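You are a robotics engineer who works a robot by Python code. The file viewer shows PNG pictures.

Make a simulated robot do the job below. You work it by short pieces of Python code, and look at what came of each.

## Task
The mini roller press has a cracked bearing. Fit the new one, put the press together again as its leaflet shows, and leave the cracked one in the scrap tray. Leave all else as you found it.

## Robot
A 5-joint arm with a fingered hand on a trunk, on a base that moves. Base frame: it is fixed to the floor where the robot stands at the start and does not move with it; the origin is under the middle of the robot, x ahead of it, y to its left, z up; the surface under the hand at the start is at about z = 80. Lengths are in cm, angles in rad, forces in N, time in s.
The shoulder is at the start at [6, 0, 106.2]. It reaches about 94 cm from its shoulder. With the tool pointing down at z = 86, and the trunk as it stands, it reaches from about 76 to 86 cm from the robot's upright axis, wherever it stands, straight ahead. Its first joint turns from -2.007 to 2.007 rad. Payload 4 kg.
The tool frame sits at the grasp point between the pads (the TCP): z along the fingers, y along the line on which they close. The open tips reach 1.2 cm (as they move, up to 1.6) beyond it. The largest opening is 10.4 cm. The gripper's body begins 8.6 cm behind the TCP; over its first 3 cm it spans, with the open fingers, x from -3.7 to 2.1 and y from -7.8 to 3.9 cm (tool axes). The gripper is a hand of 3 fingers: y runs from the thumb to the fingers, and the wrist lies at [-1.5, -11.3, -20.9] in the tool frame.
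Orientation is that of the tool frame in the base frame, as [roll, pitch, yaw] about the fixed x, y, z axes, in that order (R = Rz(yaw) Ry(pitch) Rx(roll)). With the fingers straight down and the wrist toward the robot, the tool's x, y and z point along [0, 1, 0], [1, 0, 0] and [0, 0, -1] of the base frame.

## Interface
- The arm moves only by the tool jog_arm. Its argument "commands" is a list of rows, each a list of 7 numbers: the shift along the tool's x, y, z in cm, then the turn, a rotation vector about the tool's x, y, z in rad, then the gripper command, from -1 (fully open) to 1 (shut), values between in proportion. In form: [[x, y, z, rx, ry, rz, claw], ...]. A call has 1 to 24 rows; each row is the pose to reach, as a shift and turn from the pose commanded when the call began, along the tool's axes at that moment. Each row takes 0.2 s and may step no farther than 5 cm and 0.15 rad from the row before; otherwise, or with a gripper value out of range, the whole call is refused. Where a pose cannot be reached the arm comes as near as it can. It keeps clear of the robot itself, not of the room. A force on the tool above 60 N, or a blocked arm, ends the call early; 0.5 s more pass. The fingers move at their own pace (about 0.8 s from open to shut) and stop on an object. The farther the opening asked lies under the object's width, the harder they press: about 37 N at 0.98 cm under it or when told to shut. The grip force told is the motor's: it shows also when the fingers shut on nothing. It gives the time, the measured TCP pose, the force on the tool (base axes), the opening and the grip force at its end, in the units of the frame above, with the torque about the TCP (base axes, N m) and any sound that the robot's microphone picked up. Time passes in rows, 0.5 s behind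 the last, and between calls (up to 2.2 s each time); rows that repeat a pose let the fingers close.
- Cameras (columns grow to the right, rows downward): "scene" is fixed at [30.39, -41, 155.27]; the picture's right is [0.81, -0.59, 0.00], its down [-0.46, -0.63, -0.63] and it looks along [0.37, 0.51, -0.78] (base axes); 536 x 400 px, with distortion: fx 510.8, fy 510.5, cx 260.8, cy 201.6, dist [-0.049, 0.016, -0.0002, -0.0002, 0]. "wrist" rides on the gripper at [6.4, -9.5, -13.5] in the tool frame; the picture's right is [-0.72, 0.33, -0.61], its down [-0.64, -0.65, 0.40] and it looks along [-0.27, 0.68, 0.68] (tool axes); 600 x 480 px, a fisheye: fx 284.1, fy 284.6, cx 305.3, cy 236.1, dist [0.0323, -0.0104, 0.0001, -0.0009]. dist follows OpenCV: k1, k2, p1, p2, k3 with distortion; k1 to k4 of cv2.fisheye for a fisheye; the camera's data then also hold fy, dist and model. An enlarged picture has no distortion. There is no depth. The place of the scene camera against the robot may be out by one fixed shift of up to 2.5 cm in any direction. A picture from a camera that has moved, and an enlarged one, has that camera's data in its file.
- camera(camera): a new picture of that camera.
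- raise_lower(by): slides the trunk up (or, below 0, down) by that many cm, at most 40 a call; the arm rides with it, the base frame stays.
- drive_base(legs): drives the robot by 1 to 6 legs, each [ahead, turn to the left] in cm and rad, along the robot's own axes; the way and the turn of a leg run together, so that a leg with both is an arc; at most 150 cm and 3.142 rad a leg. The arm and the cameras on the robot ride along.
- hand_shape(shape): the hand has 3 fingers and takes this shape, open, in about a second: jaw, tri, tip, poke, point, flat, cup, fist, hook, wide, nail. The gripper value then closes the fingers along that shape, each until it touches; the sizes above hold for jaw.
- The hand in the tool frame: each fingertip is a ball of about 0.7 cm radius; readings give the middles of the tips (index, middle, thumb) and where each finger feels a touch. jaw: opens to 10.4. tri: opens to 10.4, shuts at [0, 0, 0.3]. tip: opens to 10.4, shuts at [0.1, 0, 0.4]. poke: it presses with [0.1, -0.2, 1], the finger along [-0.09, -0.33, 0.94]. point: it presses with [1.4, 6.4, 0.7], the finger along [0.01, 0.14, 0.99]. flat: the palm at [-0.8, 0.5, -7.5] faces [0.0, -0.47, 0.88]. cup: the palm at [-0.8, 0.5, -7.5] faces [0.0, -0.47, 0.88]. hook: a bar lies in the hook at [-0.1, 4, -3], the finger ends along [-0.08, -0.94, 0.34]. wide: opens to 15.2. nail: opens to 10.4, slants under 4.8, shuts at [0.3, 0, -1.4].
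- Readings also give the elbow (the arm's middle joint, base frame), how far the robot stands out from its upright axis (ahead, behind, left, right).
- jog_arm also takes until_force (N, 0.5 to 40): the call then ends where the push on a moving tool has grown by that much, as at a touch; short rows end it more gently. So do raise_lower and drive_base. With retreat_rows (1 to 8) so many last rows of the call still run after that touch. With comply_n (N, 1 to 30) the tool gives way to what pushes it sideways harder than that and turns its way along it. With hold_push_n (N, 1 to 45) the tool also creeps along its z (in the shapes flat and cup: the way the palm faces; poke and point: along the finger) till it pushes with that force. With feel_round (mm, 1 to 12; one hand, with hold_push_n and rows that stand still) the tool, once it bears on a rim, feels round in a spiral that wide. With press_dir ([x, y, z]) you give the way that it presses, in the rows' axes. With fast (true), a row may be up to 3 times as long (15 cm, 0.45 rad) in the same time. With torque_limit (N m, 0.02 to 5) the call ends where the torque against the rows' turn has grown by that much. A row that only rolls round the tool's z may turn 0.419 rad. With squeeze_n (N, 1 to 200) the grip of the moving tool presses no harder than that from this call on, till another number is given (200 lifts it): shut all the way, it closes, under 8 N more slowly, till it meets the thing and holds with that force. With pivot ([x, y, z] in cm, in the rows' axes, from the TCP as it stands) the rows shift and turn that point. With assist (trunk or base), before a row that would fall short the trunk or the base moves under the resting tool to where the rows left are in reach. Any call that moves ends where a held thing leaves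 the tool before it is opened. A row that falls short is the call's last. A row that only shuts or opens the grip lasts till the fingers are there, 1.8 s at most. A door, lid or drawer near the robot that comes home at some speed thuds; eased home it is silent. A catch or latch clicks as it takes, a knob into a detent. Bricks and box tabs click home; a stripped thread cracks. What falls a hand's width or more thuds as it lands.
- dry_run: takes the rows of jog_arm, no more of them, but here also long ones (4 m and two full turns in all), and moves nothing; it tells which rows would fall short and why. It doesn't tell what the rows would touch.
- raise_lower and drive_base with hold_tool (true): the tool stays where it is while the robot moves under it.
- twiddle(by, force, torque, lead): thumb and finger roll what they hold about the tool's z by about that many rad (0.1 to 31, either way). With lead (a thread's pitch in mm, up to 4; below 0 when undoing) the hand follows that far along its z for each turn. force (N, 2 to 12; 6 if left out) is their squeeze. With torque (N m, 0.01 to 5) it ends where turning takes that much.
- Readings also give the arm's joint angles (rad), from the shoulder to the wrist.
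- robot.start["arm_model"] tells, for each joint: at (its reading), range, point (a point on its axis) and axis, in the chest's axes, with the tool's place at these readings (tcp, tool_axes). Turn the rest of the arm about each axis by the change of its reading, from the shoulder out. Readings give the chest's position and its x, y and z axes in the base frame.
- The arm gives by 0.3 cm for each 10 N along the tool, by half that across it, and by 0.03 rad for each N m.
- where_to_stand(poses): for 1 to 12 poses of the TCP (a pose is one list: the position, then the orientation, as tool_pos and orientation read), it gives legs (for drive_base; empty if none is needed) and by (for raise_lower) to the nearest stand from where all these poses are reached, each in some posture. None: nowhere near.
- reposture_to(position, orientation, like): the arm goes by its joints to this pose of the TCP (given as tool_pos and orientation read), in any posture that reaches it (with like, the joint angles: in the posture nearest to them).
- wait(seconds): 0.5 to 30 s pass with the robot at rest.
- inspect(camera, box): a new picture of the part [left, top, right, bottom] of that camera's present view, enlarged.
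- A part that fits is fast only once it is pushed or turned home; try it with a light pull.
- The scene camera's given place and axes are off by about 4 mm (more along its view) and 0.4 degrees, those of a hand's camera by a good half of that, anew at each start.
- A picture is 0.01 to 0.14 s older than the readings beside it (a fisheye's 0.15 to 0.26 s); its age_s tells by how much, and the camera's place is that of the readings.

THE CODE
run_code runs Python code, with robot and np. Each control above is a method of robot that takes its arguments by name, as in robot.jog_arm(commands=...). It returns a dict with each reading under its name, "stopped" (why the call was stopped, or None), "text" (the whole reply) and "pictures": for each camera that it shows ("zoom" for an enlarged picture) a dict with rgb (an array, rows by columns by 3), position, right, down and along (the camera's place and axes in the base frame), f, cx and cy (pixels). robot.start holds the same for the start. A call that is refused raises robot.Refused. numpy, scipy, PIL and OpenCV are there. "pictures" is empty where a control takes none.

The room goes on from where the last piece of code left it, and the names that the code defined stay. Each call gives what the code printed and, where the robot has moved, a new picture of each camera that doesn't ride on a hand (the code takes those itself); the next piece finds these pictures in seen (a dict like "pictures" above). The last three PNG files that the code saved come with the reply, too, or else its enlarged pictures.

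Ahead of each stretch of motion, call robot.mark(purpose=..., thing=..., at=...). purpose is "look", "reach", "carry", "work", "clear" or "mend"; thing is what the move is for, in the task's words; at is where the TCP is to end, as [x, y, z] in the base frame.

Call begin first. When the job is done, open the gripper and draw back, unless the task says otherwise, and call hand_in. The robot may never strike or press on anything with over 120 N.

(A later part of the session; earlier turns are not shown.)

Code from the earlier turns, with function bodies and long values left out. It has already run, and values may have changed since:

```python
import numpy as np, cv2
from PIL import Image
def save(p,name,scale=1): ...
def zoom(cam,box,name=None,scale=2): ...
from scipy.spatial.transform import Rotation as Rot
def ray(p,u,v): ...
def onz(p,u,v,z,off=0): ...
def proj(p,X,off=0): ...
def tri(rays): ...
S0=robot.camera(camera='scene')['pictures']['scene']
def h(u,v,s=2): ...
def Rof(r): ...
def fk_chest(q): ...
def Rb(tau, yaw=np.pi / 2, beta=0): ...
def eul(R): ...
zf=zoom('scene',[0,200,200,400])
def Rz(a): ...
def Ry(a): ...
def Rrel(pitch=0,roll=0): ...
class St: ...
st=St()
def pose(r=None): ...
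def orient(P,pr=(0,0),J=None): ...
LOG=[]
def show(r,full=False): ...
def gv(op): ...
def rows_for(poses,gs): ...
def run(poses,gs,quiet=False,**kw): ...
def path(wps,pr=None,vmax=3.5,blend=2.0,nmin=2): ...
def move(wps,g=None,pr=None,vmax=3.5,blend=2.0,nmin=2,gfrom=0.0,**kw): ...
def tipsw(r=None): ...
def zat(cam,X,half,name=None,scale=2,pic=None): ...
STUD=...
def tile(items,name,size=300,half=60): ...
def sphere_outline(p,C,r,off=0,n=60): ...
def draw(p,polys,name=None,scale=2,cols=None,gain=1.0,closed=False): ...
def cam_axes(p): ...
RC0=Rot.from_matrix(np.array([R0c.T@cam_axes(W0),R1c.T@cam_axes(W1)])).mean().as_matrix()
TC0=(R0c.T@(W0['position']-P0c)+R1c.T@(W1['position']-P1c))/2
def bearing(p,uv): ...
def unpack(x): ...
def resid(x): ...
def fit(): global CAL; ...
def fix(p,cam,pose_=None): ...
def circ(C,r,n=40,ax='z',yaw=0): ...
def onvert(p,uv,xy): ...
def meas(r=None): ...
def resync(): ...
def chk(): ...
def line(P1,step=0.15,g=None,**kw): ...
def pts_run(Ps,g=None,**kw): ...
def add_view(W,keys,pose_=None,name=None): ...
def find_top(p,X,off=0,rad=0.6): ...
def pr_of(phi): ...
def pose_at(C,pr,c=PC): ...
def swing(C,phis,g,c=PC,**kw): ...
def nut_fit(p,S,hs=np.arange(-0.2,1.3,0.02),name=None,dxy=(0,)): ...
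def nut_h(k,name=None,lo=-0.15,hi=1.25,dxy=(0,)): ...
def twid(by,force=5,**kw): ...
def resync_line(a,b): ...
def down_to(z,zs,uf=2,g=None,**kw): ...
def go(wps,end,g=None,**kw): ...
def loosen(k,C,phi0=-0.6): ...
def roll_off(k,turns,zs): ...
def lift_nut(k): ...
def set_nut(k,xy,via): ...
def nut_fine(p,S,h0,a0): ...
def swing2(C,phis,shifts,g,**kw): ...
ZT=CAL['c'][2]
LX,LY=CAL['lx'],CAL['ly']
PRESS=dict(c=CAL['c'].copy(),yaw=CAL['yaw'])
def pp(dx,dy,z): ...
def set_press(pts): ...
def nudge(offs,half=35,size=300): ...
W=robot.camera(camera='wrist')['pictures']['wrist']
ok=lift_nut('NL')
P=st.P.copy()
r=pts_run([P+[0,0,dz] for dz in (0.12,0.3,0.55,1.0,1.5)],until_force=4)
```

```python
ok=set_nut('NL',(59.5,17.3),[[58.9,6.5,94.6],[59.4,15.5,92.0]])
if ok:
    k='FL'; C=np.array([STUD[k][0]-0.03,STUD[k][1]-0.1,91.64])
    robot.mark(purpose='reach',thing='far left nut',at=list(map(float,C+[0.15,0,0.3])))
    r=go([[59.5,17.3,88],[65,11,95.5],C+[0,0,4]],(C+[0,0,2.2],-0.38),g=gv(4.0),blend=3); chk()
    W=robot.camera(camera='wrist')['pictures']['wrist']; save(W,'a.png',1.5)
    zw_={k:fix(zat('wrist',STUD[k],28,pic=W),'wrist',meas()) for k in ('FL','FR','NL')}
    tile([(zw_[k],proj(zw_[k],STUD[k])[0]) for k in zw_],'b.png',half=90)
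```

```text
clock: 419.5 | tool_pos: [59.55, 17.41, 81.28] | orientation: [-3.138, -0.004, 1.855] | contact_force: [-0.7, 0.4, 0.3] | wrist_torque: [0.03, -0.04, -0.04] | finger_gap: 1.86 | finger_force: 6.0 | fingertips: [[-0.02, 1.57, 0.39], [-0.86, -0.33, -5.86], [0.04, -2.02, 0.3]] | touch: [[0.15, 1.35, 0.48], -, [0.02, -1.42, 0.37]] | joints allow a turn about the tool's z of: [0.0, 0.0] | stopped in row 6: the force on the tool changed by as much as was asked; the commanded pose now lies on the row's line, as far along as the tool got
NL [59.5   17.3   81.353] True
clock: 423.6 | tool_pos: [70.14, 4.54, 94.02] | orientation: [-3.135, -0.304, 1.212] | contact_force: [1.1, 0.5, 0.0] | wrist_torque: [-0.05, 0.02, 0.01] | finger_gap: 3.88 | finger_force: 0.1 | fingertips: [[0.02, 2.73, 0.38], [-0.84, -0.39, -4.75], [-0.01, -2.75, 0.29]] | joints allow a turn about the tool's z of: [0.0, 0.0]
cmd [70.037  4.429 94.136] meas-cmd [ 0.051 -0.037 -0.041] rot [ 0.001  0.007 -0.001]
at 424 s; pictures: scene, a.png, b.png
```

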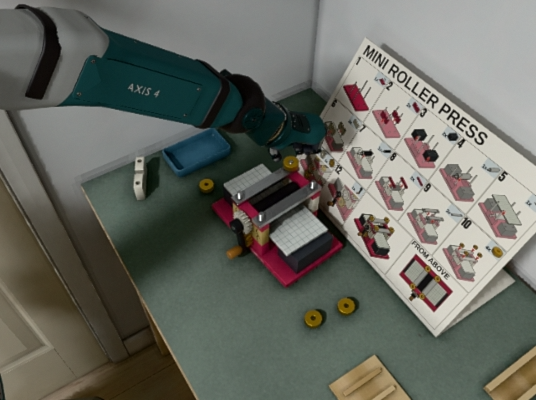

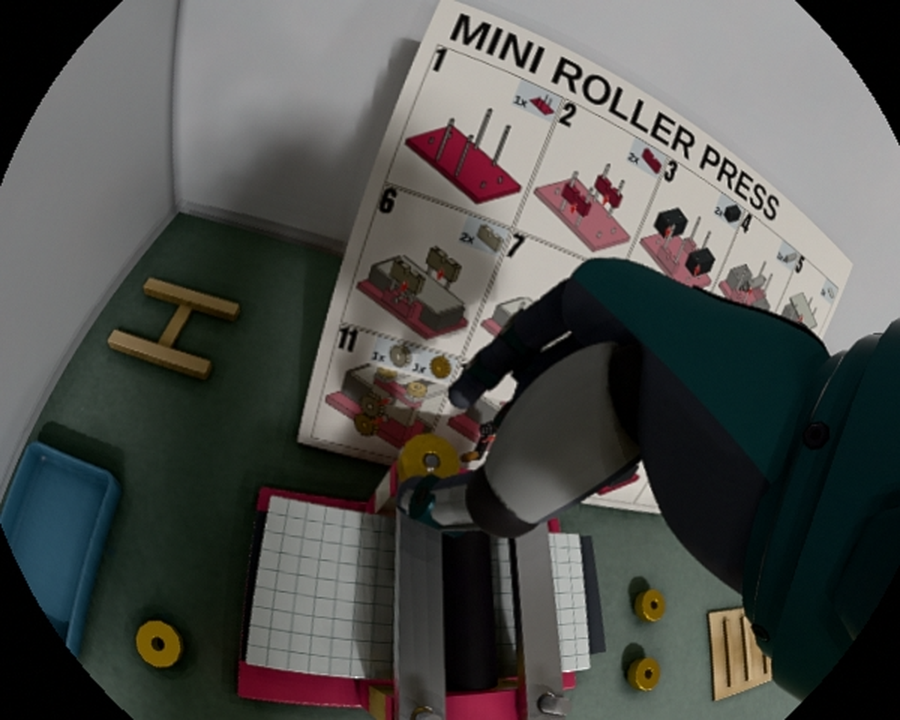

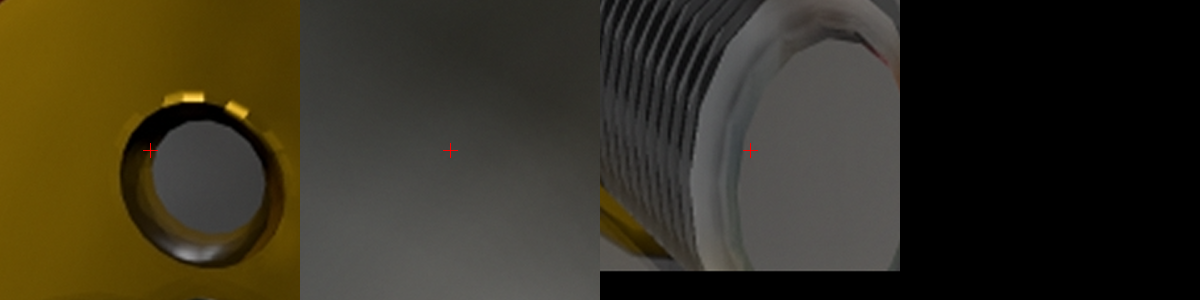

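```python
import re,json
def parse(t):
    d={}
    for l in t.split('\n'):
        if ': ' in l:
            k,v=l.split(': ',1)
            try: d[k]=json.loads(v)
            except Exception: d[k]=v
    return d
D=[]
for t in LOG:
    d=parse(t)
    if 'joint angles' in d:
        p,R,_=fk_chest(d['joint angles']); D.append(np.r_[np.array(d['tool_pos'])-(p+st.chest),Rot.from_matrix(Rof(d)@R.T).as_rotvec()])
D=np.array(D); print(len(D),D.mean(0),D.std(0))
def campose(W):
    Rc=cam_axes(W); R=Rot.from_matrix(Rc@RC0.T).as_matrix(); return W['position']-R@TC0,R
W2_=robot.camera(camera='wrist')['pictures']['wrist']
for w in (W,W2_):
    P,R=campose(w); print('from camera',P-st.P,Rot.from_matrix(R@st.R.T).as_rotvec(),w['age_s'])
p,R,_=fk_chest(st.last['joint angles']); print('fk',p+st.chest-st.P,Rot.from_matrix(R@st.R.T).as_rotvec())
P,R=pose(); print('tool_pos',P-st.P,Rot.from_matrix(R@st.R.T).as_rotvec())
z=zat('wrist',STUD['FL'],28,pic=W2_); uv=find_top(z,STUD['FL'])
print('given cam',onz(z,*uv,ZT),'cmd',onz(fix(z,'wrist'),*uv,ZT),'meas',onz(fix(z,'wrist',meas()),*uv,ZT),'campose',onz(fix(z,'wrist',campose(W2_)),*uv,ZT),STUD['FL'])
Zs={k:fix(zat('scene',STUD[k],20),'scene') for k in STUD}
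tile([(Zs[k],proj(Zs[k],STUD[k])[0]) for k in STUD],'a.png',half=35)
```

```text
68 [ 0.016  0.025 -0.017 -0.    -0.     0.   ] [0.078 0.108 0.066 0.001 0.001 0.002]
from camera [0.098 0.144 0.104] [ 0.001  0.007 -0.001] 0.171
from camera [0.098 0.144 0.104] [ 0.001  0.007 -0.001] 0.171
fk [ 0.029 -0.1   -0.009] [ 0.001  0.007 -0.003]
tool_pos [ 0.103  0.111 -0.116] [0.001 0.007 0.001]
given cam [69.993  4.401 92.229] cmd [69.867  4.41  92.229] meas [69.886  4.387 92.229] campose [69.999  4.523 92.229] [69.97   4.699 92.229]
at 424 s; pictures: a.png
```

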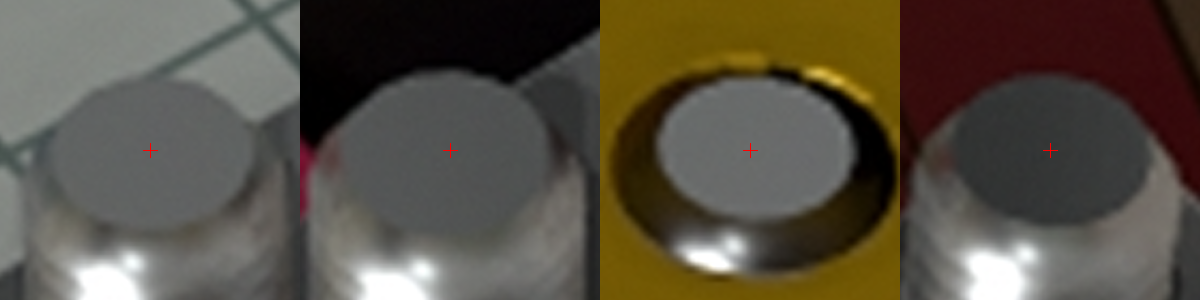

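```python
r=robot.wait(seconds=0.6); show(r); chk()
W2_=robot.camera(camera='wrist')['pictures']['wrist']
P,R=campose(W2_); print('from camera',P-st.P,Rot.from_matrix(R@st.R.T).as_rotvec())
z=zat('wrist',STUD['FL'],28,pic=W2_); uv=find_top(z,STUD['FL'])
print('given cam',onz(z,*uv,ZT),'cmd',onz(fix(z,'wrist'),*uv,ZT),'meas',onz(fix(z,'wrist',meas()),*uv,ZT),'campose',onz(fix(z,'wrist',campose(W2_)),*uv,ZT),STUD['FL'])
zs1=fix(zat('scene',st.P,40),'scene')
T1=np.array(st.last['fingertips'])@st.R.T+st.P
draw(zs1,[sphere_outline(zs1,t,0.7) for t in T1],'c.png',gain=1.4)
```

```text
clock: 424.2 | tool_pos: [70.14, 4.52, 93.97] | orientation: [-3.134, -0.302, 1.213] | contact_force: [0.0, -0.1, 0.7] | mean force: [-0.36, 0.02, -0.3] | wrist_torque: [-0.02, -0.01, 0.03] | finger_gap: 3.88 | finger_force: 0.0 | fingertips: [[0.02, 2.73, 0.38], [-0.84, -0.39, -4.75], [-0.01, -2.75, 0.29]]
cmd [70.037  4.429 94.136] meas-cmd [ 0.076 -0.046 -0.041] rot [-0.001  0.007  0.   ]
from camera [-0.073  0.098 -0.039] [ 0.001  0.008 -0.001]
given cam [69.808  4.486 92.229] cmd [69.922  4.496 92.229] meas [69.966  4.462 92.229] campose [69.815  4.608 92.229] [69.97   4.699 92.229]
at 424 s; pictures: scene, c.png
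```

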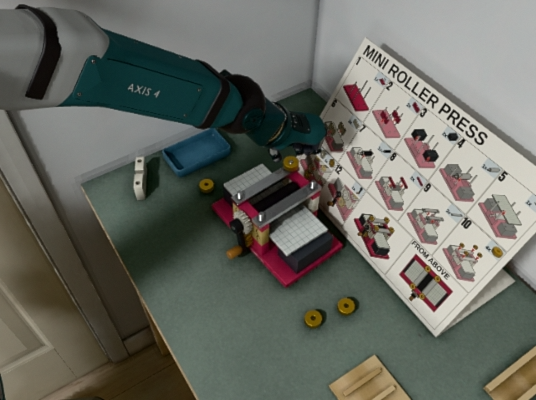

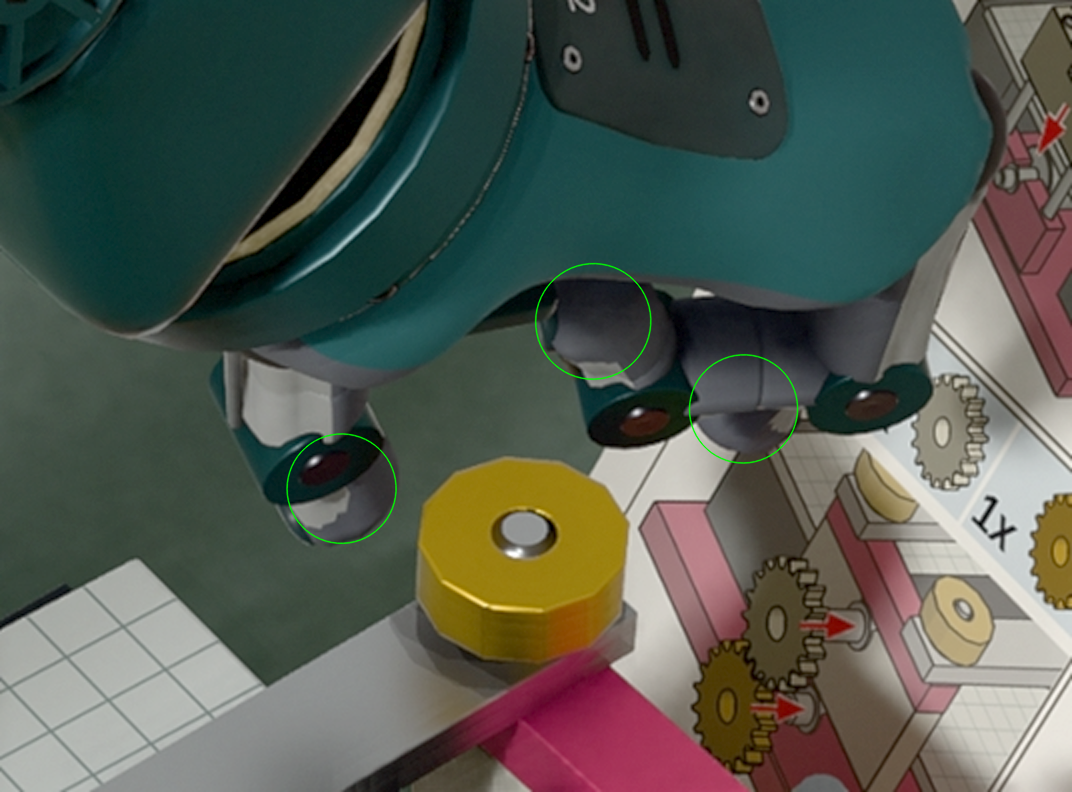

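```python
C=np.array([69.90,4.47,91.68])
P,R=pose_at(C,pr_of(-0.38)); r=line(P,step=0.5,until_force=3,quiet=True); print(r['stopped'])
if not r['stopped']:
    robot.mark(purpose='work',thing='far left nut: undo',at=[70.1,4.7,92.3])
    r=swing(C,[-0.38]*6,1.0,squeeze_n=25); chk()
    C[1]+=0.1
    r=swing(C,list(np.linspace(-0.38,0.15,9)[1:]),1.0); chk()
    print(nut_h('FL','a.png',lo=-0.4))
```

```text
None
clock: 427.9 | tool_pos: [70.11, 4.43, 91.84] | orientation: [-3.134, -0.303, 1.21] | contact_force: [-0.9, 0.5, 0.5] | mean force: [-0.74, 0.28, 0.22] | wrist_torque: [0.0, -0.01, -0.01] | finger_gap: 1.72 | finger_force: 25.4 | fingertips: [[-0.05, 1.45, 0.37], [-0.84, -0.33, -5.74], [0.03, -2.07, 0.32]] | touch: [[-0.02, 1.08, 0.36], -, [-0.04, -1.51, 0.35]] | joints allow a turn about the tool's z of: [0.0, 0.0]
cmd [69.996  4.3   91.976] meas-cmd [ 0.061 -0.036 -0.1  ] rot [-0.     0.007  0.   ]
clock: 430.2 | tool_pos: [70.0, 4.52, 92.04] | orientation: [3.141, 0.108, 1.769] | contact_force: [-0.8, -1.6, -0.4] | wrist_torque: [0.01, -0.05, -0.18] | finger_gap: 1.64 | finger_force: 25.4 | fingertips: [[0.01, 1.52, 0.44], [-0.79, -0.19, -5.88], [0.49, -1.93, 0.21]] | touch: [[0.05, 1.07, 0.45], -, [0.43, -1.44, 0.25]] | joints allow a turn about the tool's z of: [0.0, 0.0]
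cmd [70.045  4.608 92.001] meas-cmd [ 0.036 -0.222 -0.025] rot [ 0.006  0.001 -0.012]
(-0.04, 28, 9.31, (0, 0))
at 430 s; pictures: scene, a.png
```

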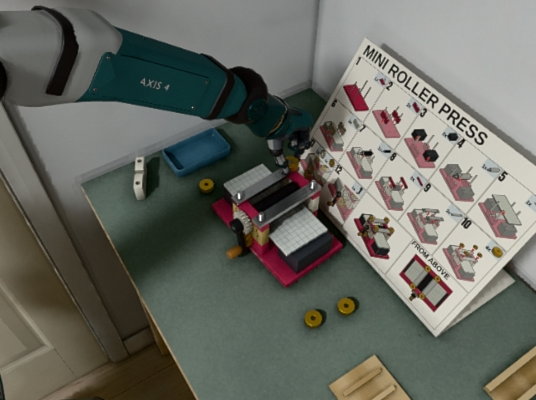

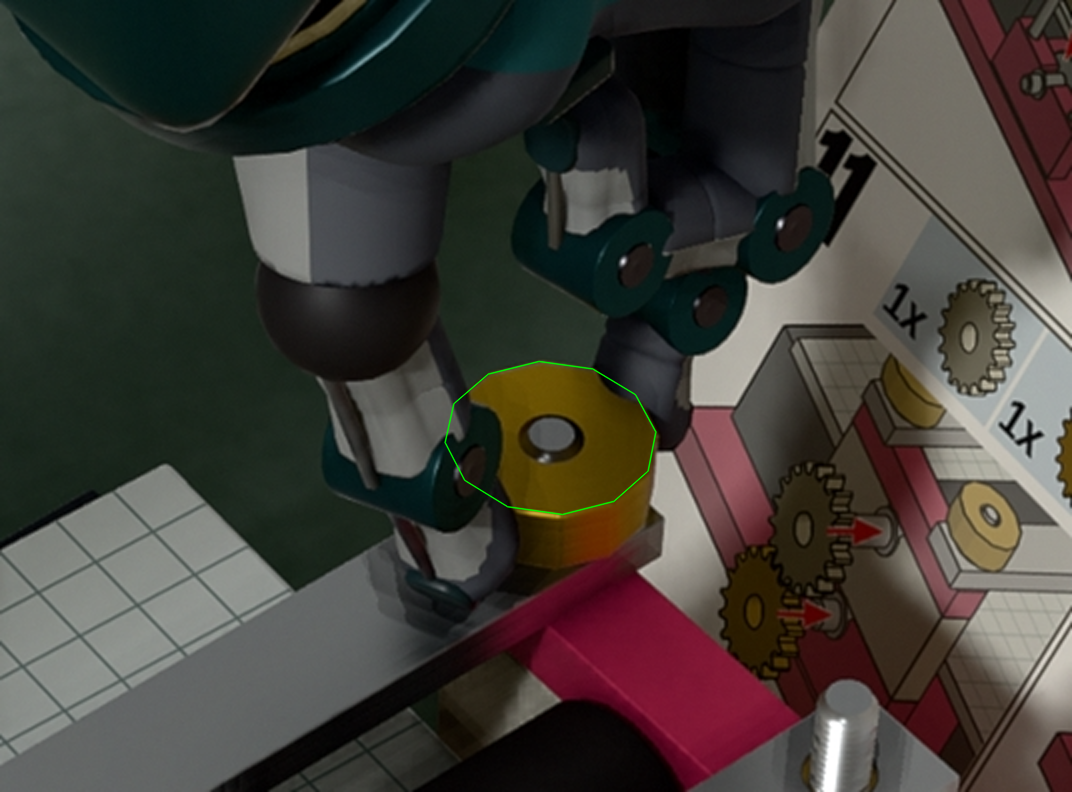

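```python
p=fix(zat('scene',STUD['FL'],20),'scene')
x=nut_fine(p,STUD['FL'],-0.05,28); print(x, nut_fine(Zs['FL'],STUD['FL'],-0.05,2))
a=cv2.resize(Zs['FL']['rgb'],None,fx=1.1,fy=1.1); b=cv2.resize(p['rgb'],None,fx=1.1,fy=1.1)
Image.fromarray((255*(np.hstack([a,b])/255.)**0.7).astype(np.uint8)).save('a.png')
```

```text
[41.245 -0.091  0.008  1.425] [ 2.352 -0.081  0.027  1.405]
at 433 s; pictures: a.png
```

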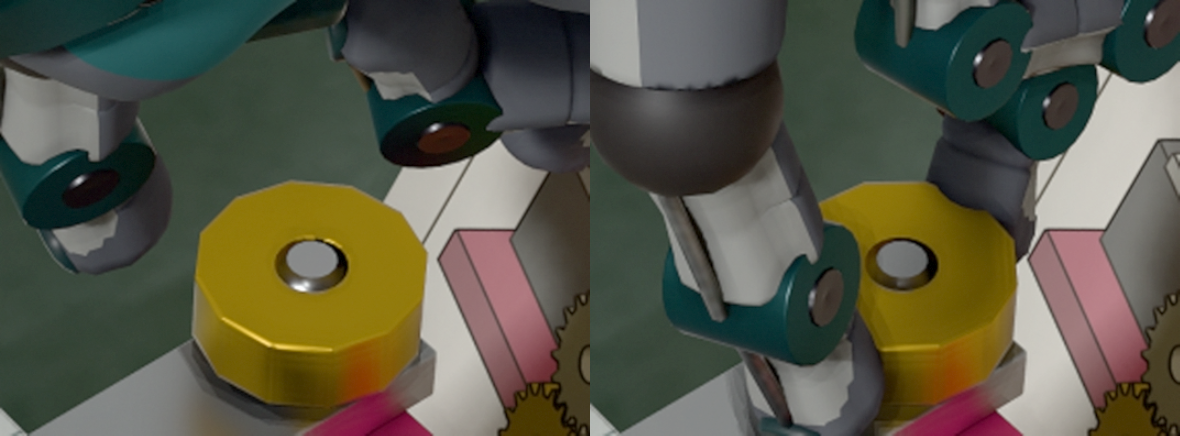

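```python
r=swing(C,[0.19,0.24,0.28,0.28],1.0); chk()
print(nut_h('FL',lo=-0.4))
if abs(r['wrist_torque'][2])<0.15:
    C=np.array([69.96,4.68,91.68])
    r=swing(C,[0.28,0.28,0.2,0.1,0.03,0.0],gv(3.3),squeeze_n=8); chk()
    ok=roll_off('FL',[6.0],[st.P[2]]); print(ok)
zat('scene',STUD['FL'],40,'b.png')
```

```text
clock: 436.3 | tool_pos: [70.2, 4.52, 92.0] | orientation: [-3.139, 0.214, 1.918] | contact_force: [2.4, -5.9, 2.2] | wrist_torque: [-0.02, 0.01, -0.02] | finger_gap: 1.63 | finger_force: 25.0 | fingertips: [[0.21, 1.38, 0.36], [-0.79, -0.19, -5.88], [0.38, -2.03, 0.32]] | touch: [[0.2, 1.16, 0.36], -, [0.32, -1.45, 0.33]] | joints allow a turn about the tool's z of: [0.0, 0.0]
cmd [70.027  4.659 91.999] meas-cmd [ 0.122 -0.193 -0.033] rot [ 0.002  0.004 -0.004]
(-0.04, 6, 9.73, (0, 0))
clock: 438.6 | tool_pos: [70.15, 4.79, 91.9] | orientation: [-3.135, -0.003, 1.616] | contact_force: [0.2, 0.7, 1.0] | wrist_torque: [-0.01, -0.01, 0.01] | finger_gap: 3.27 | finger_force: 0.1 | fingertips: [[0.02, 2.35, 0.46], [-0.85, -0.47, -4.78], [0.04, -2.48, 0.35]] | joints allow a turn about the tool's z of: [0.0, 0.0]
cmd [70.111  4.657 92.   ] meas-cmd [ 0.01   0.057 -0.125] rot [ 0.003  0.007 -0.005]
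['clock: 464.9', 'contact_force: [0.3, 0.2, 0.9]', 'finger_gap: 2.39', 'fingers rolled: -5.986', 'strokes: 12'] None
(0.14, 16, 11.52, (0, 0))
True
at 465 s; pictures: scene, b.png
```

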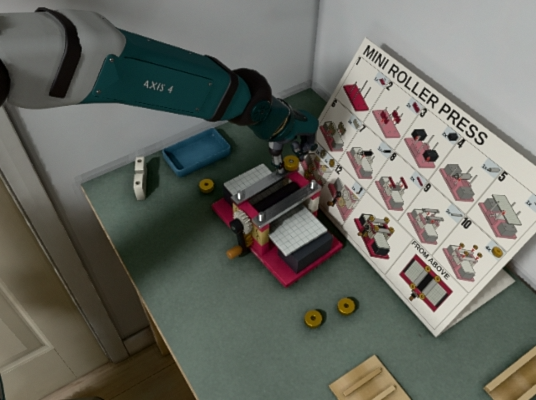

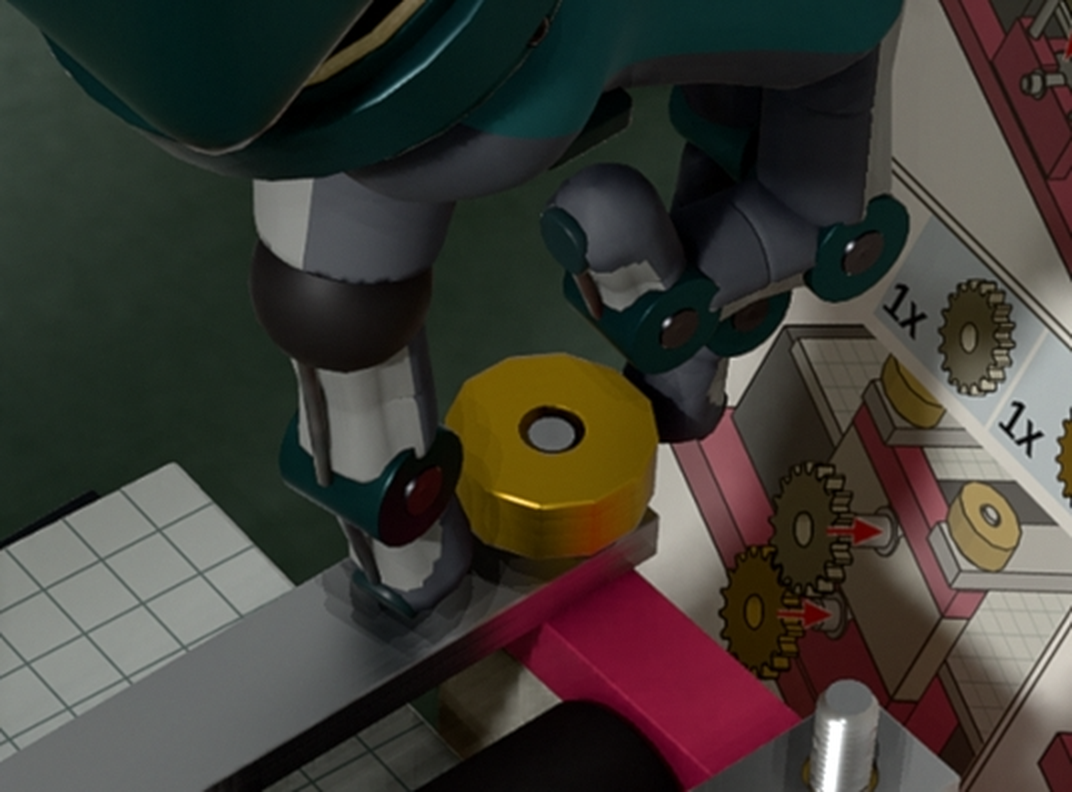

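```python
st.R=Rot.from_rotvec([0.002,0.007,-0.003]).as_matrix()@st.R
ok=roll_off('FL',[6.0,6.0,4.0],[92.15,92.3,92.3])
robot.mark(purpose='carry',thing='far left nut',at=[65.5,17.3,81.3])
ok=lift_nut('FL'); print(ok); chk()
zat('scene',STUD['FL'],40,'a.png')
```

```text
['clock: 490.7', 'contact_force: [0.5, -0.2, -0.6]', 'finger_gap: 2.81', 'fingers rolled: -5.952', 'strokes: 11'] None
(0.32, 26, 12.35, (0, 0))
['clock: 515.7', 'contact_force: [-0.1, 0.6, 0.0]', 'finger_gap: 2.62', 'fingers rolled: -5.952', 'strokes: 11'] None
(0.46, 22, 10.09, (0, 0))
['clock: 532.3', 'contact_force: [0.5, 0.4, -1.2]', 'finger_gap: 3.52', 'fingers rolled: -3.979', 'strokes: 7'] None
(0.46, 8, 10.54, (0, 0))
clock: 534.1 | tool_pos: [70.09, 4.86, 92.16] | orientation: [-3.14, 0.0, 1.619] | contact_force: [0.0, 0.0, 0.9] | mean force: [-0.19, -0.11, 0.35] | wrist_torque: [0.0, 0.02, 0.01] | finger_gap: 1.83 | finger_force: 6.2 | fingertips: [[-0.03, 1.47, 0.37], [-0.87, -0.35, -5.49], [0.03, -2.13, 0.37]] | touch: [[0.12, 1.0, 0.34], -, [-0.04, -1.52, 0.32]] | joints allow a turn about the tool's z of: [0.0, 0.0]
clock: 535.7 | tool_pos: [70.23, 4.79, 93.64] | orientation: [3.142, 0.001, 1.62] | contact_force: [-0.1, -0.6, -0.4] | wrist_torque: [-0.01, 0.03, 0.01] | finger_gap: 1.82 | finger_force: 6.1 | fingertips: [[-0.03, 1.47, 0.37], [-0.8, -0.3, -5.78], [0.03, -2.13, 0.37]] | touch: [[0.07, 1.01, 0.42], -, [-0.09, -1.6, 0.36]] | joints allow a turn about the tool's z of: [0.0, 0.0]
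True
cmd [70.111  4.657 93.8  ] meas-cmd [ 0.075  0.046 -0.162] rot [ 0.     0.    -0.001]
at 536 s; pictures: scene, a.png
```

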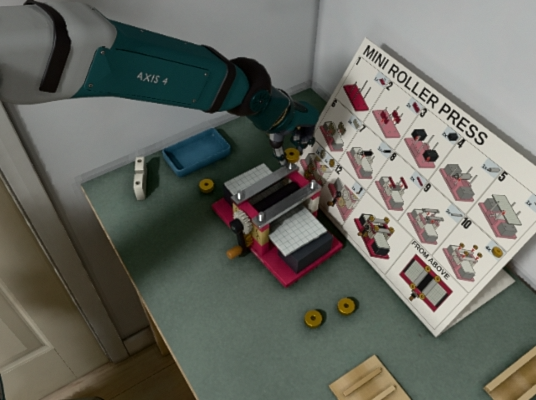

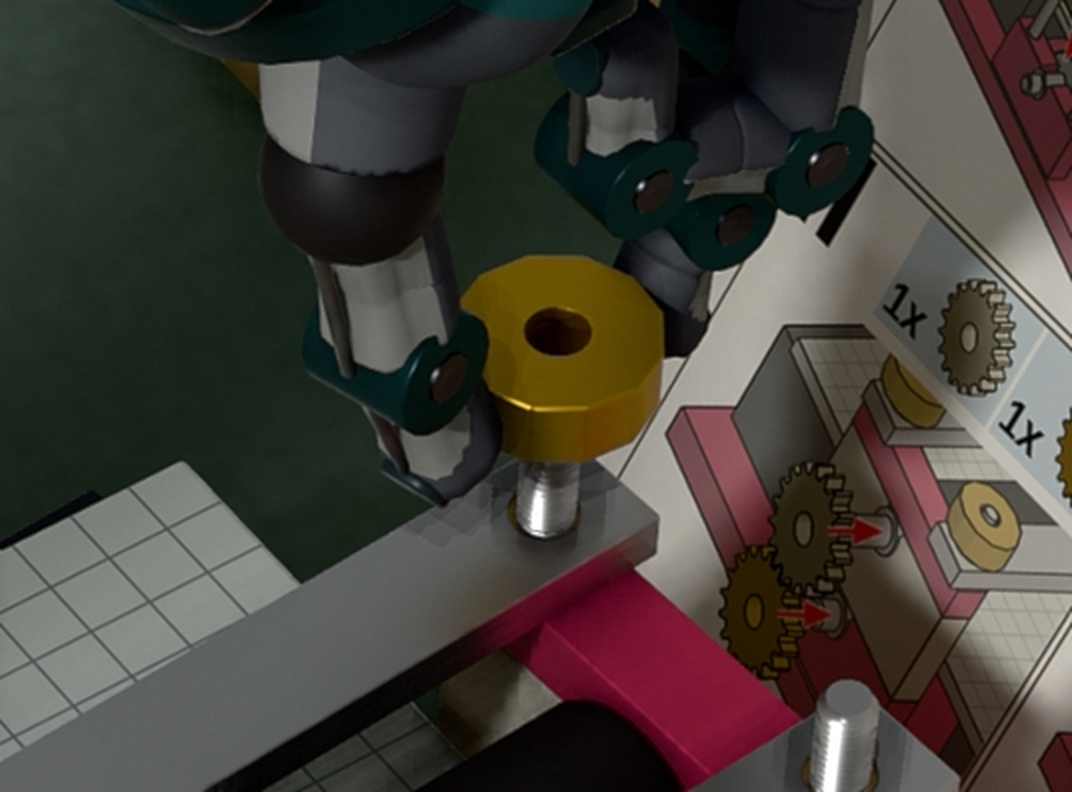

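```python
ok=set_nut('FL',(65.5,17.3),[[69.8,6.8,94.6],[66.2,15.5,92.0]])
robot.mark(purpose='reach',thing='left strap',at=[64.3,4.5,91])
r=move([[65.5,17.3,88],[64.8,13,95.5]],blend=3)
zp=fix(zoom('scene',[210,145,350,290]),'scene')
def box(cx,cy,z0,z1,lx,ly):
    c=[(cx-lx/2,cy-ly/2),(cx+lx/2,cy-ly/2),(cx+lx/2,cy+ly/2),(cx-lx/2,cy+ly/2)]
    top=[pp(*q,z1) for q in c]; bot=[pp(*q,z0) for q in c]
    return [np.array(top+top[:1]),np.array([bot[3],bot[0],bot[1]])]+[np.array([top[i],bot[i]]) for i in (0,1,3)]
za=fix(zat('scene',pp(-5.6,0,88.5),42),'scene'); zb=fix(zat('scene',pp(5.6,0,89.5),42),'scene')
save(za,'a.png',2); save(zb,'b.png',2)
```

```text
clock: 539.8 | tool_pos: [65.67, 17.23, 81.34] | orientation: [3.138, 0.002, 1.832] | contact_force: [0.2, 0.5, 0.9] | wrist_torque: [0.01, 0.0, 0.02] | finger_gap: 1.79 | finger_force: 6.2 | fingertips: [[0.03, 1.37, 0.49], [-0.8, -0.3, -5.78], [0.03, -2.13, 0.37]] | touch: [[0.15, 1.16, 0.52], -, [0.04, -1.6, 0.33]] | joints allow a turn about the tool's z of: [0.0, 0.0] | stopped in row 5: the force on the tool changed by as much as was asked; the commanded pose now lies on the row's line, as far along as the tool got
FL [65.5   17.3   81.269] True
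clock: 542.8 | tool_pos: [64.77, 13.17, 95.61] | orientation: [3.137, 0.002, 1.765] | contact_force: [0.4, 0.2, -0.7] | wrist_torque: [0.0, 0.02, 0.0] | finger_gap: 3.7 | finger_force: 0.1 | fingertips: [[0.0, 2.63, 0.43], [-0.9, -0.43, -4.76], [0.01, -2.7, 0.29]] | joints allow a turn about the tool's z of: [0.0, 0.0]
at 543 s; pictures: scene, a.png, b.png
```

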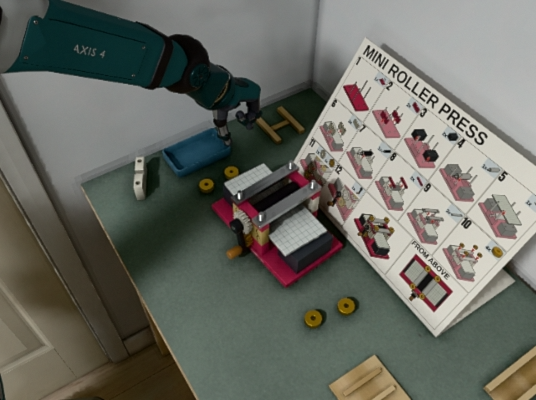

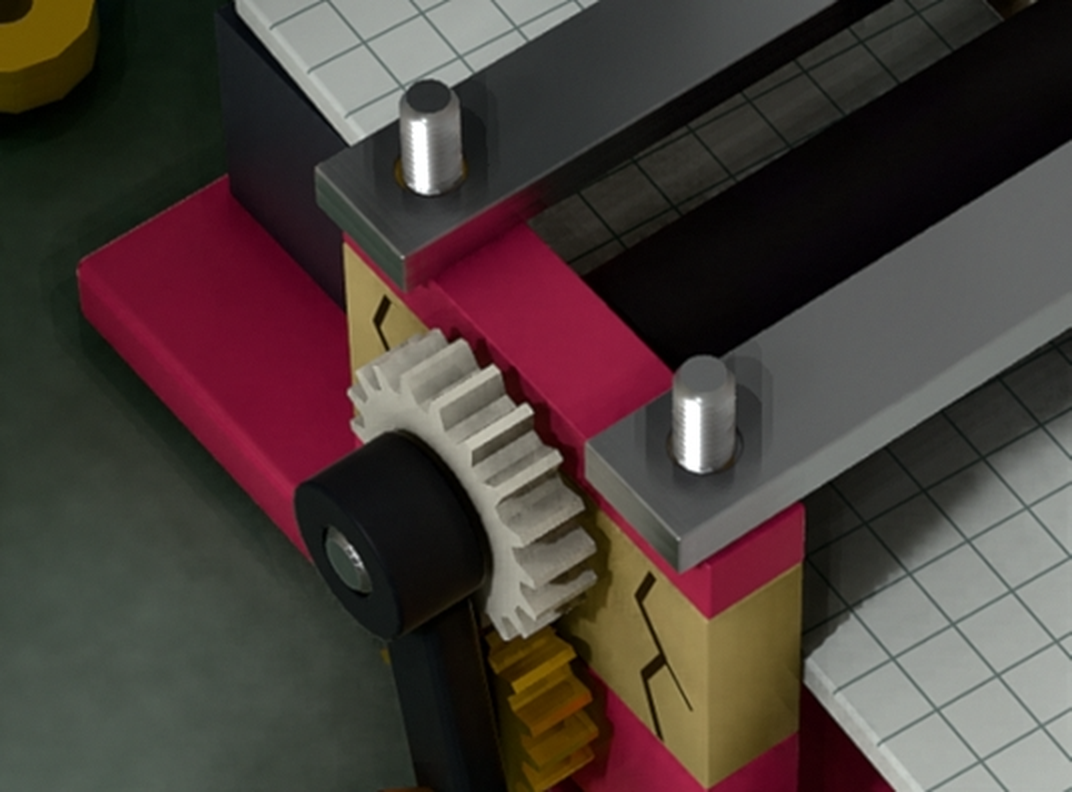

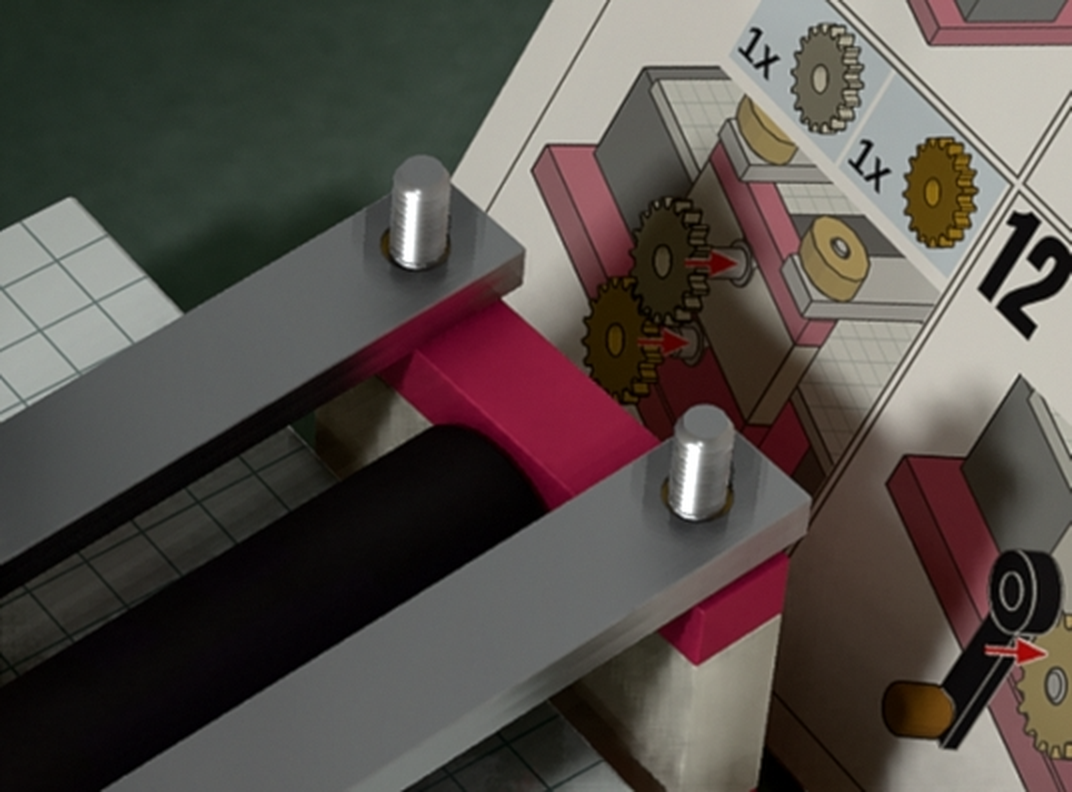

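```python
def loc(X): 
    v=Rz(-PRESS['yaw'])@(np.array(X)-PRESS['c']); v[2]=X[2]; return v
for k,p,uv in (('NR',za,(704,446)),('NL',za,(432,172)),('FL',zb,(416,246)),('FR',zb,(698,495))):
    print(k,loc(onvert(p,h(*uv),STUD[k][:2])))
ZS=90.85
for p,uv in ((za,(587,441)),(za,(680,541)),(zb,(809,500)),(za,(316,167)),(za,(405,260)),(zb,(523,250))): print('strap',loc(onz(p,*h(*uv),ZS)))
c=onz(za,*h(680,541),ZS); print('strap bottom',onvert(za,h(680,573),c[:2]))
def onx(p,uv,dx):
    o,d=ray(p,*h(*uv)); n=Rz(PRESS['yaw'])[:,0]; t=(dx-np.dot(o-PRESS['c'],n))/np.dot(d,n); return loc(o+t*d)
def ony(p,uv,dy):
    o,d=ray(p,*h(*uv)); n=Rz(PRESS['yaw'])[:,1]; t=(dy-np.dot(o-PRESS['c'],n))/np.dot(d,n); return loc(o+t*d)
for n,uv in dict(capTR=(711,562),capBR=(710,619),bearBR=(708,787),capBL=(343,240),capTop=(440,290),shaft=(347,560)).items(): print(n,onx(za,uv,-LX/2-0.77))
print('cap rear',ony(za,(803,563),-3.9),ony(za,(803,503),-3.9))
print('shaft end',ony(za,(347,560),0),'gear top front',ony(za,(429,398),0),ony(za,(470,410),0))
show(robot.hand_shape(shape='wide')); st.g=-1.
```

```text
NR [-5.642 -2.916 90.708]
NL [-5.634  2.918 90.669]
FL [ 5.632  2.925 90.734]
FR [ 5.646 -2.93  90.743]
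strap [-6.839 -2.015 90.85 ]
strap [-6.884 -3.999 90.85 ]
strap [ 6.695 -3.982 90.85 ]
strap [-6.877  3.809 90.85 ]
strap [-6.895  1.812 90.85 ]
strap [ 6.68  1.87 90.85]
strap bottom [57.707 -2.665 90.167]
capTR [-6.406 -4.034 90.041]
capBR [-6.406 -4.026 88.792]
bearBR [-6.406 -4.02  84.959]
capBL [-6.406  3.978 88.802]
capTop [-6.406  1.741 89.917]
shaft [-6.406  4.37  81.098]
cap rear [-4.757 -3.9   88.494] [-4.787 -3.9   89.822]
shaft end [-9.288 -0.    88.182] gear top front [-7.867 -0.    90.518] [-7.226  0.    89.753]
clock: 543.7 | tool_pos: [64.81, 13.07, 95.6] | orientation: [3.135, 0.002, 1.765] | contact_force: [-0.1, -1.0, -0.7] | wrist_torque: [0.05, 0.0, 0.0] | finger_gap: 14.88 | finger_force: 0.1 | fingertips: [[0.58, 8.16, -1.48], [-1.18, 8.09, -1.13], [-0.16, -8.15, -1.28]]
at 544 s; pictures: scene
```

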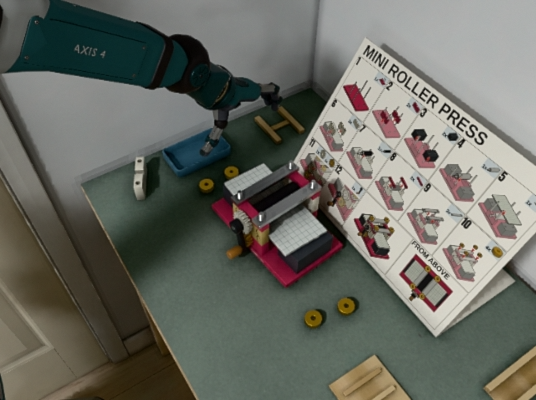

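```python
T1=tipsw(); print(T1)
zs1=fix(zat('scene',st.P+[0,0,4],70),'scene')
draw(zs1,[sphere_outline(zs1,t,0.7) for t in T1],'a.png',gain=1.4)
W=robot.camera(camera='wrist')['pictures']['wrist']; save(W,'b.png',1.5)
```

```text
[[72.694 15.215 97.133]
 [72.968 13.474 96.786]
 [56.836 11.341 96.827]]
at 544 s; pictures: a.png, b.png
```

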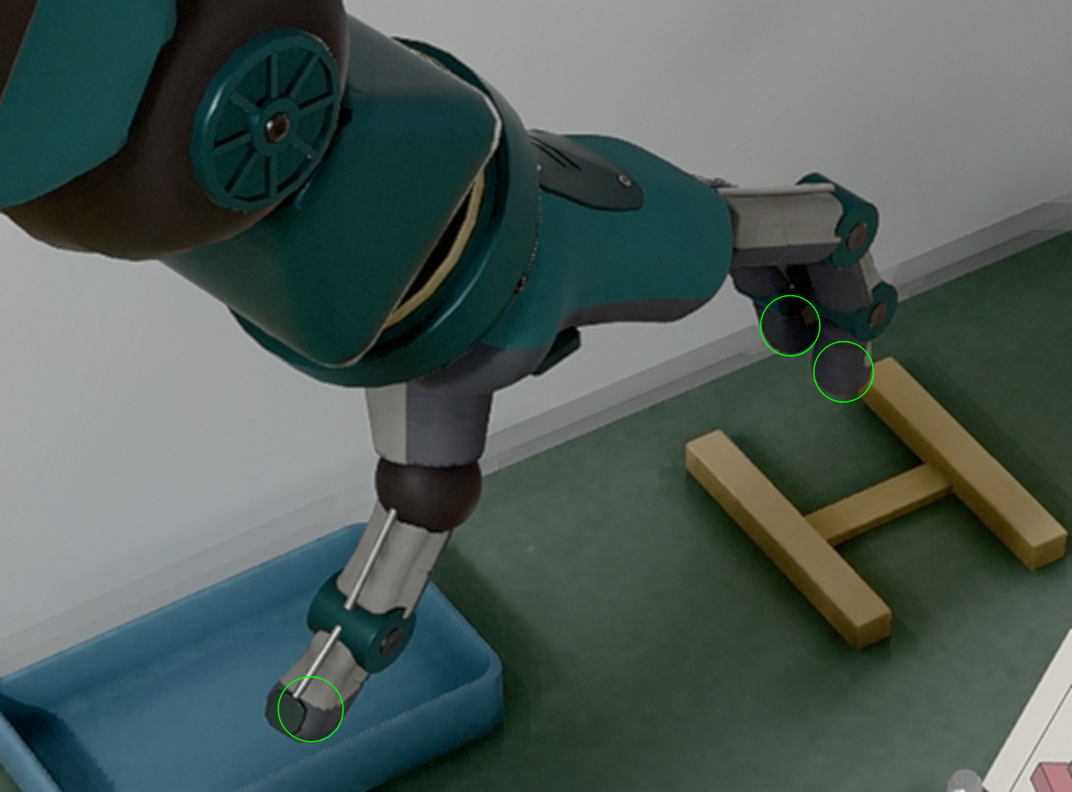

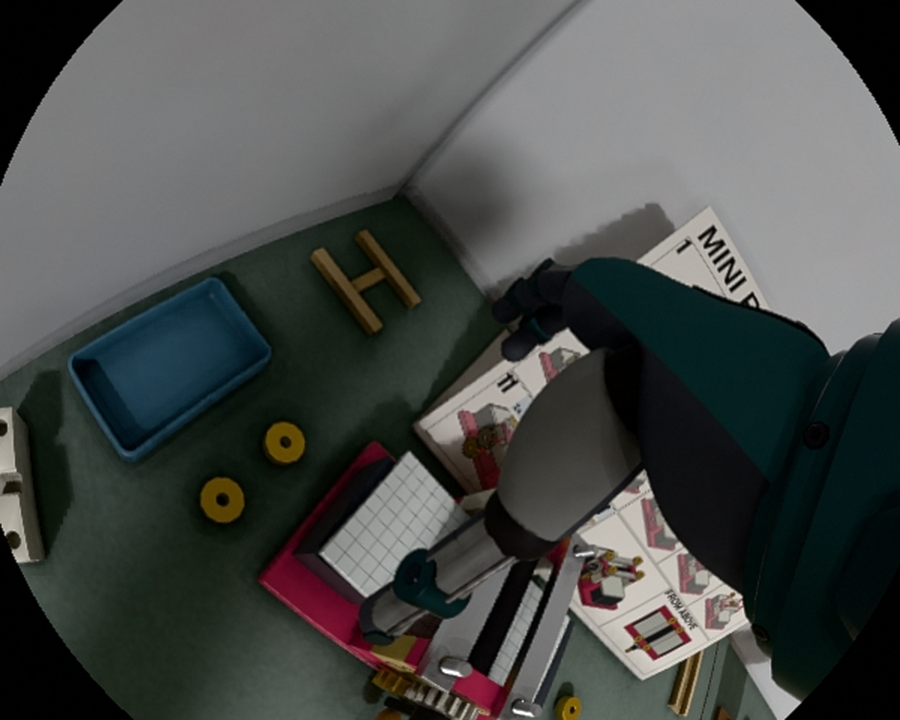

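```python
def in_tool(p,uv,xt):
    P,R=pose(); o,d=ray(p,*h(*uv)); o=R.T@(o-P); d=R.T@d; return o+d*(xt-o[0])/d[0]
for n,uv,xt in (('tip',(305,703),-0.16),('IP',(363,622),-0.16),('MCP',(428,488),-0.16),('mid tip',(843,367),-1.18),('mid DIP',(877,315),-2.0),('mid PIP',(856,236),-2.1)): print(n,in_tool(zs1,uv,xt))
```

```text
tip [-0.16  -8.273 -1.55 ]
IP [-0.16  -6.422 -2.651]
MCP [-0.16  -4.244 -5.062]
mid tip [-1.18   8.083 -1.266]
mid DIP [-2.     8.282 -3.163]
mid PIP [-2.1    7.338 -6.048]
at 544 s; pictures: none, as the robot has not moved
```

```python
r=robot.wait(seconds=0.5); st.last=r
W=robot.camera(camera='wrist')['pictures']['wrist']; PW=(pose()[0]*0.5+0.25*campose(W)[0]+0.25*meas()[0],campose(W)[1]); print(PW[0]-st.P,Rot.from_matrix(PW[1]@st.R.T).as_rotvec())
zb=fix(zoom('scene',[105,140,195,207]),'scene')
zc=fix(zoom('wrist',[215,60,335,180],'a.png',1.5),'wrist',PW)
zd=fix(zoom('scene',[270,20,380,130],'b.png',2),'scene')
for zt_ in (84.0,84.1,84.2):
    c=[onz(zb,*h(*uv),zt_) for uv in ((370,204),(464,198),(440,554),(342,559),(413,246),(394,505))]
    d=c[4]-c[5]; print(zt_,(c[4]+c[5])/2,np.linalg.norm(d),np.degrees(np.arctan2(d[1],d[0])),np.linalg.norm(c[2]-c[3]),np.linalg.norm(c[1]-c[2]),'bottom',onvert(zb,h(483,703),c[2][:2]))
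S1=fix(S0,'scene')
for uv in ((81,183),(193,399)): print(onz(S1,*uv,80.25))
zf=fix(zf,'scene') if False else fix(zoom('scene',[0,200,200,400]),'scene')
for n,uv in dict(base1=(585,608),base2=(684,560),door1=(497,632),door2=(222,790),leg=(718,610)).items(): print(n,onz(zf,*h(*uv),0))
for uv in ((420,0),(610,345),(740,590),(848,790)): print('edge',onz(zf,*h(*uv),80.25))
```

```text
[0.016 0.044 0.099] [ 0.    -0.004  0.002]
84.0 [49.548 25.919 84.   ] 5.833104905343672 59.39339058149615 1.5621826404711936 8.018876487349312 bottom [48.215 22.018 80.215]
84.1 [49.519 25.826 84.1  ] 5.825112011549131 59.393390581496156 1.560042037801492 8.007888509393316 bottom [48.189 21.93  80.321]
84.2 [49.491 25.732 84.2  ] 5.81711911775459 59.39339058149617 1.5579014351317984 7.99690053143731 bottom [48.162 21.842 80.426]
[39.741 33.453 80.25 ]
[ 35.629 -16.312  80.25 ]
base1 [33.835 34.36   0.   ]
base2 [42.38  33.249 -0.   ]
door1 [27.143 36.741  0.   ]
door2 [ 4.562 37.705  0.   ]
leg [42.541 27.805  0.   ]
edge [39.006 28.538 80.25 ]
edge [37.575  5.366 80.25 ]
edge [36.597 -7.757 80.25 ]
edge [ 35.966 -17.031  80.25 ]
at 544 s; pictures: scene, a.png, b.png
```

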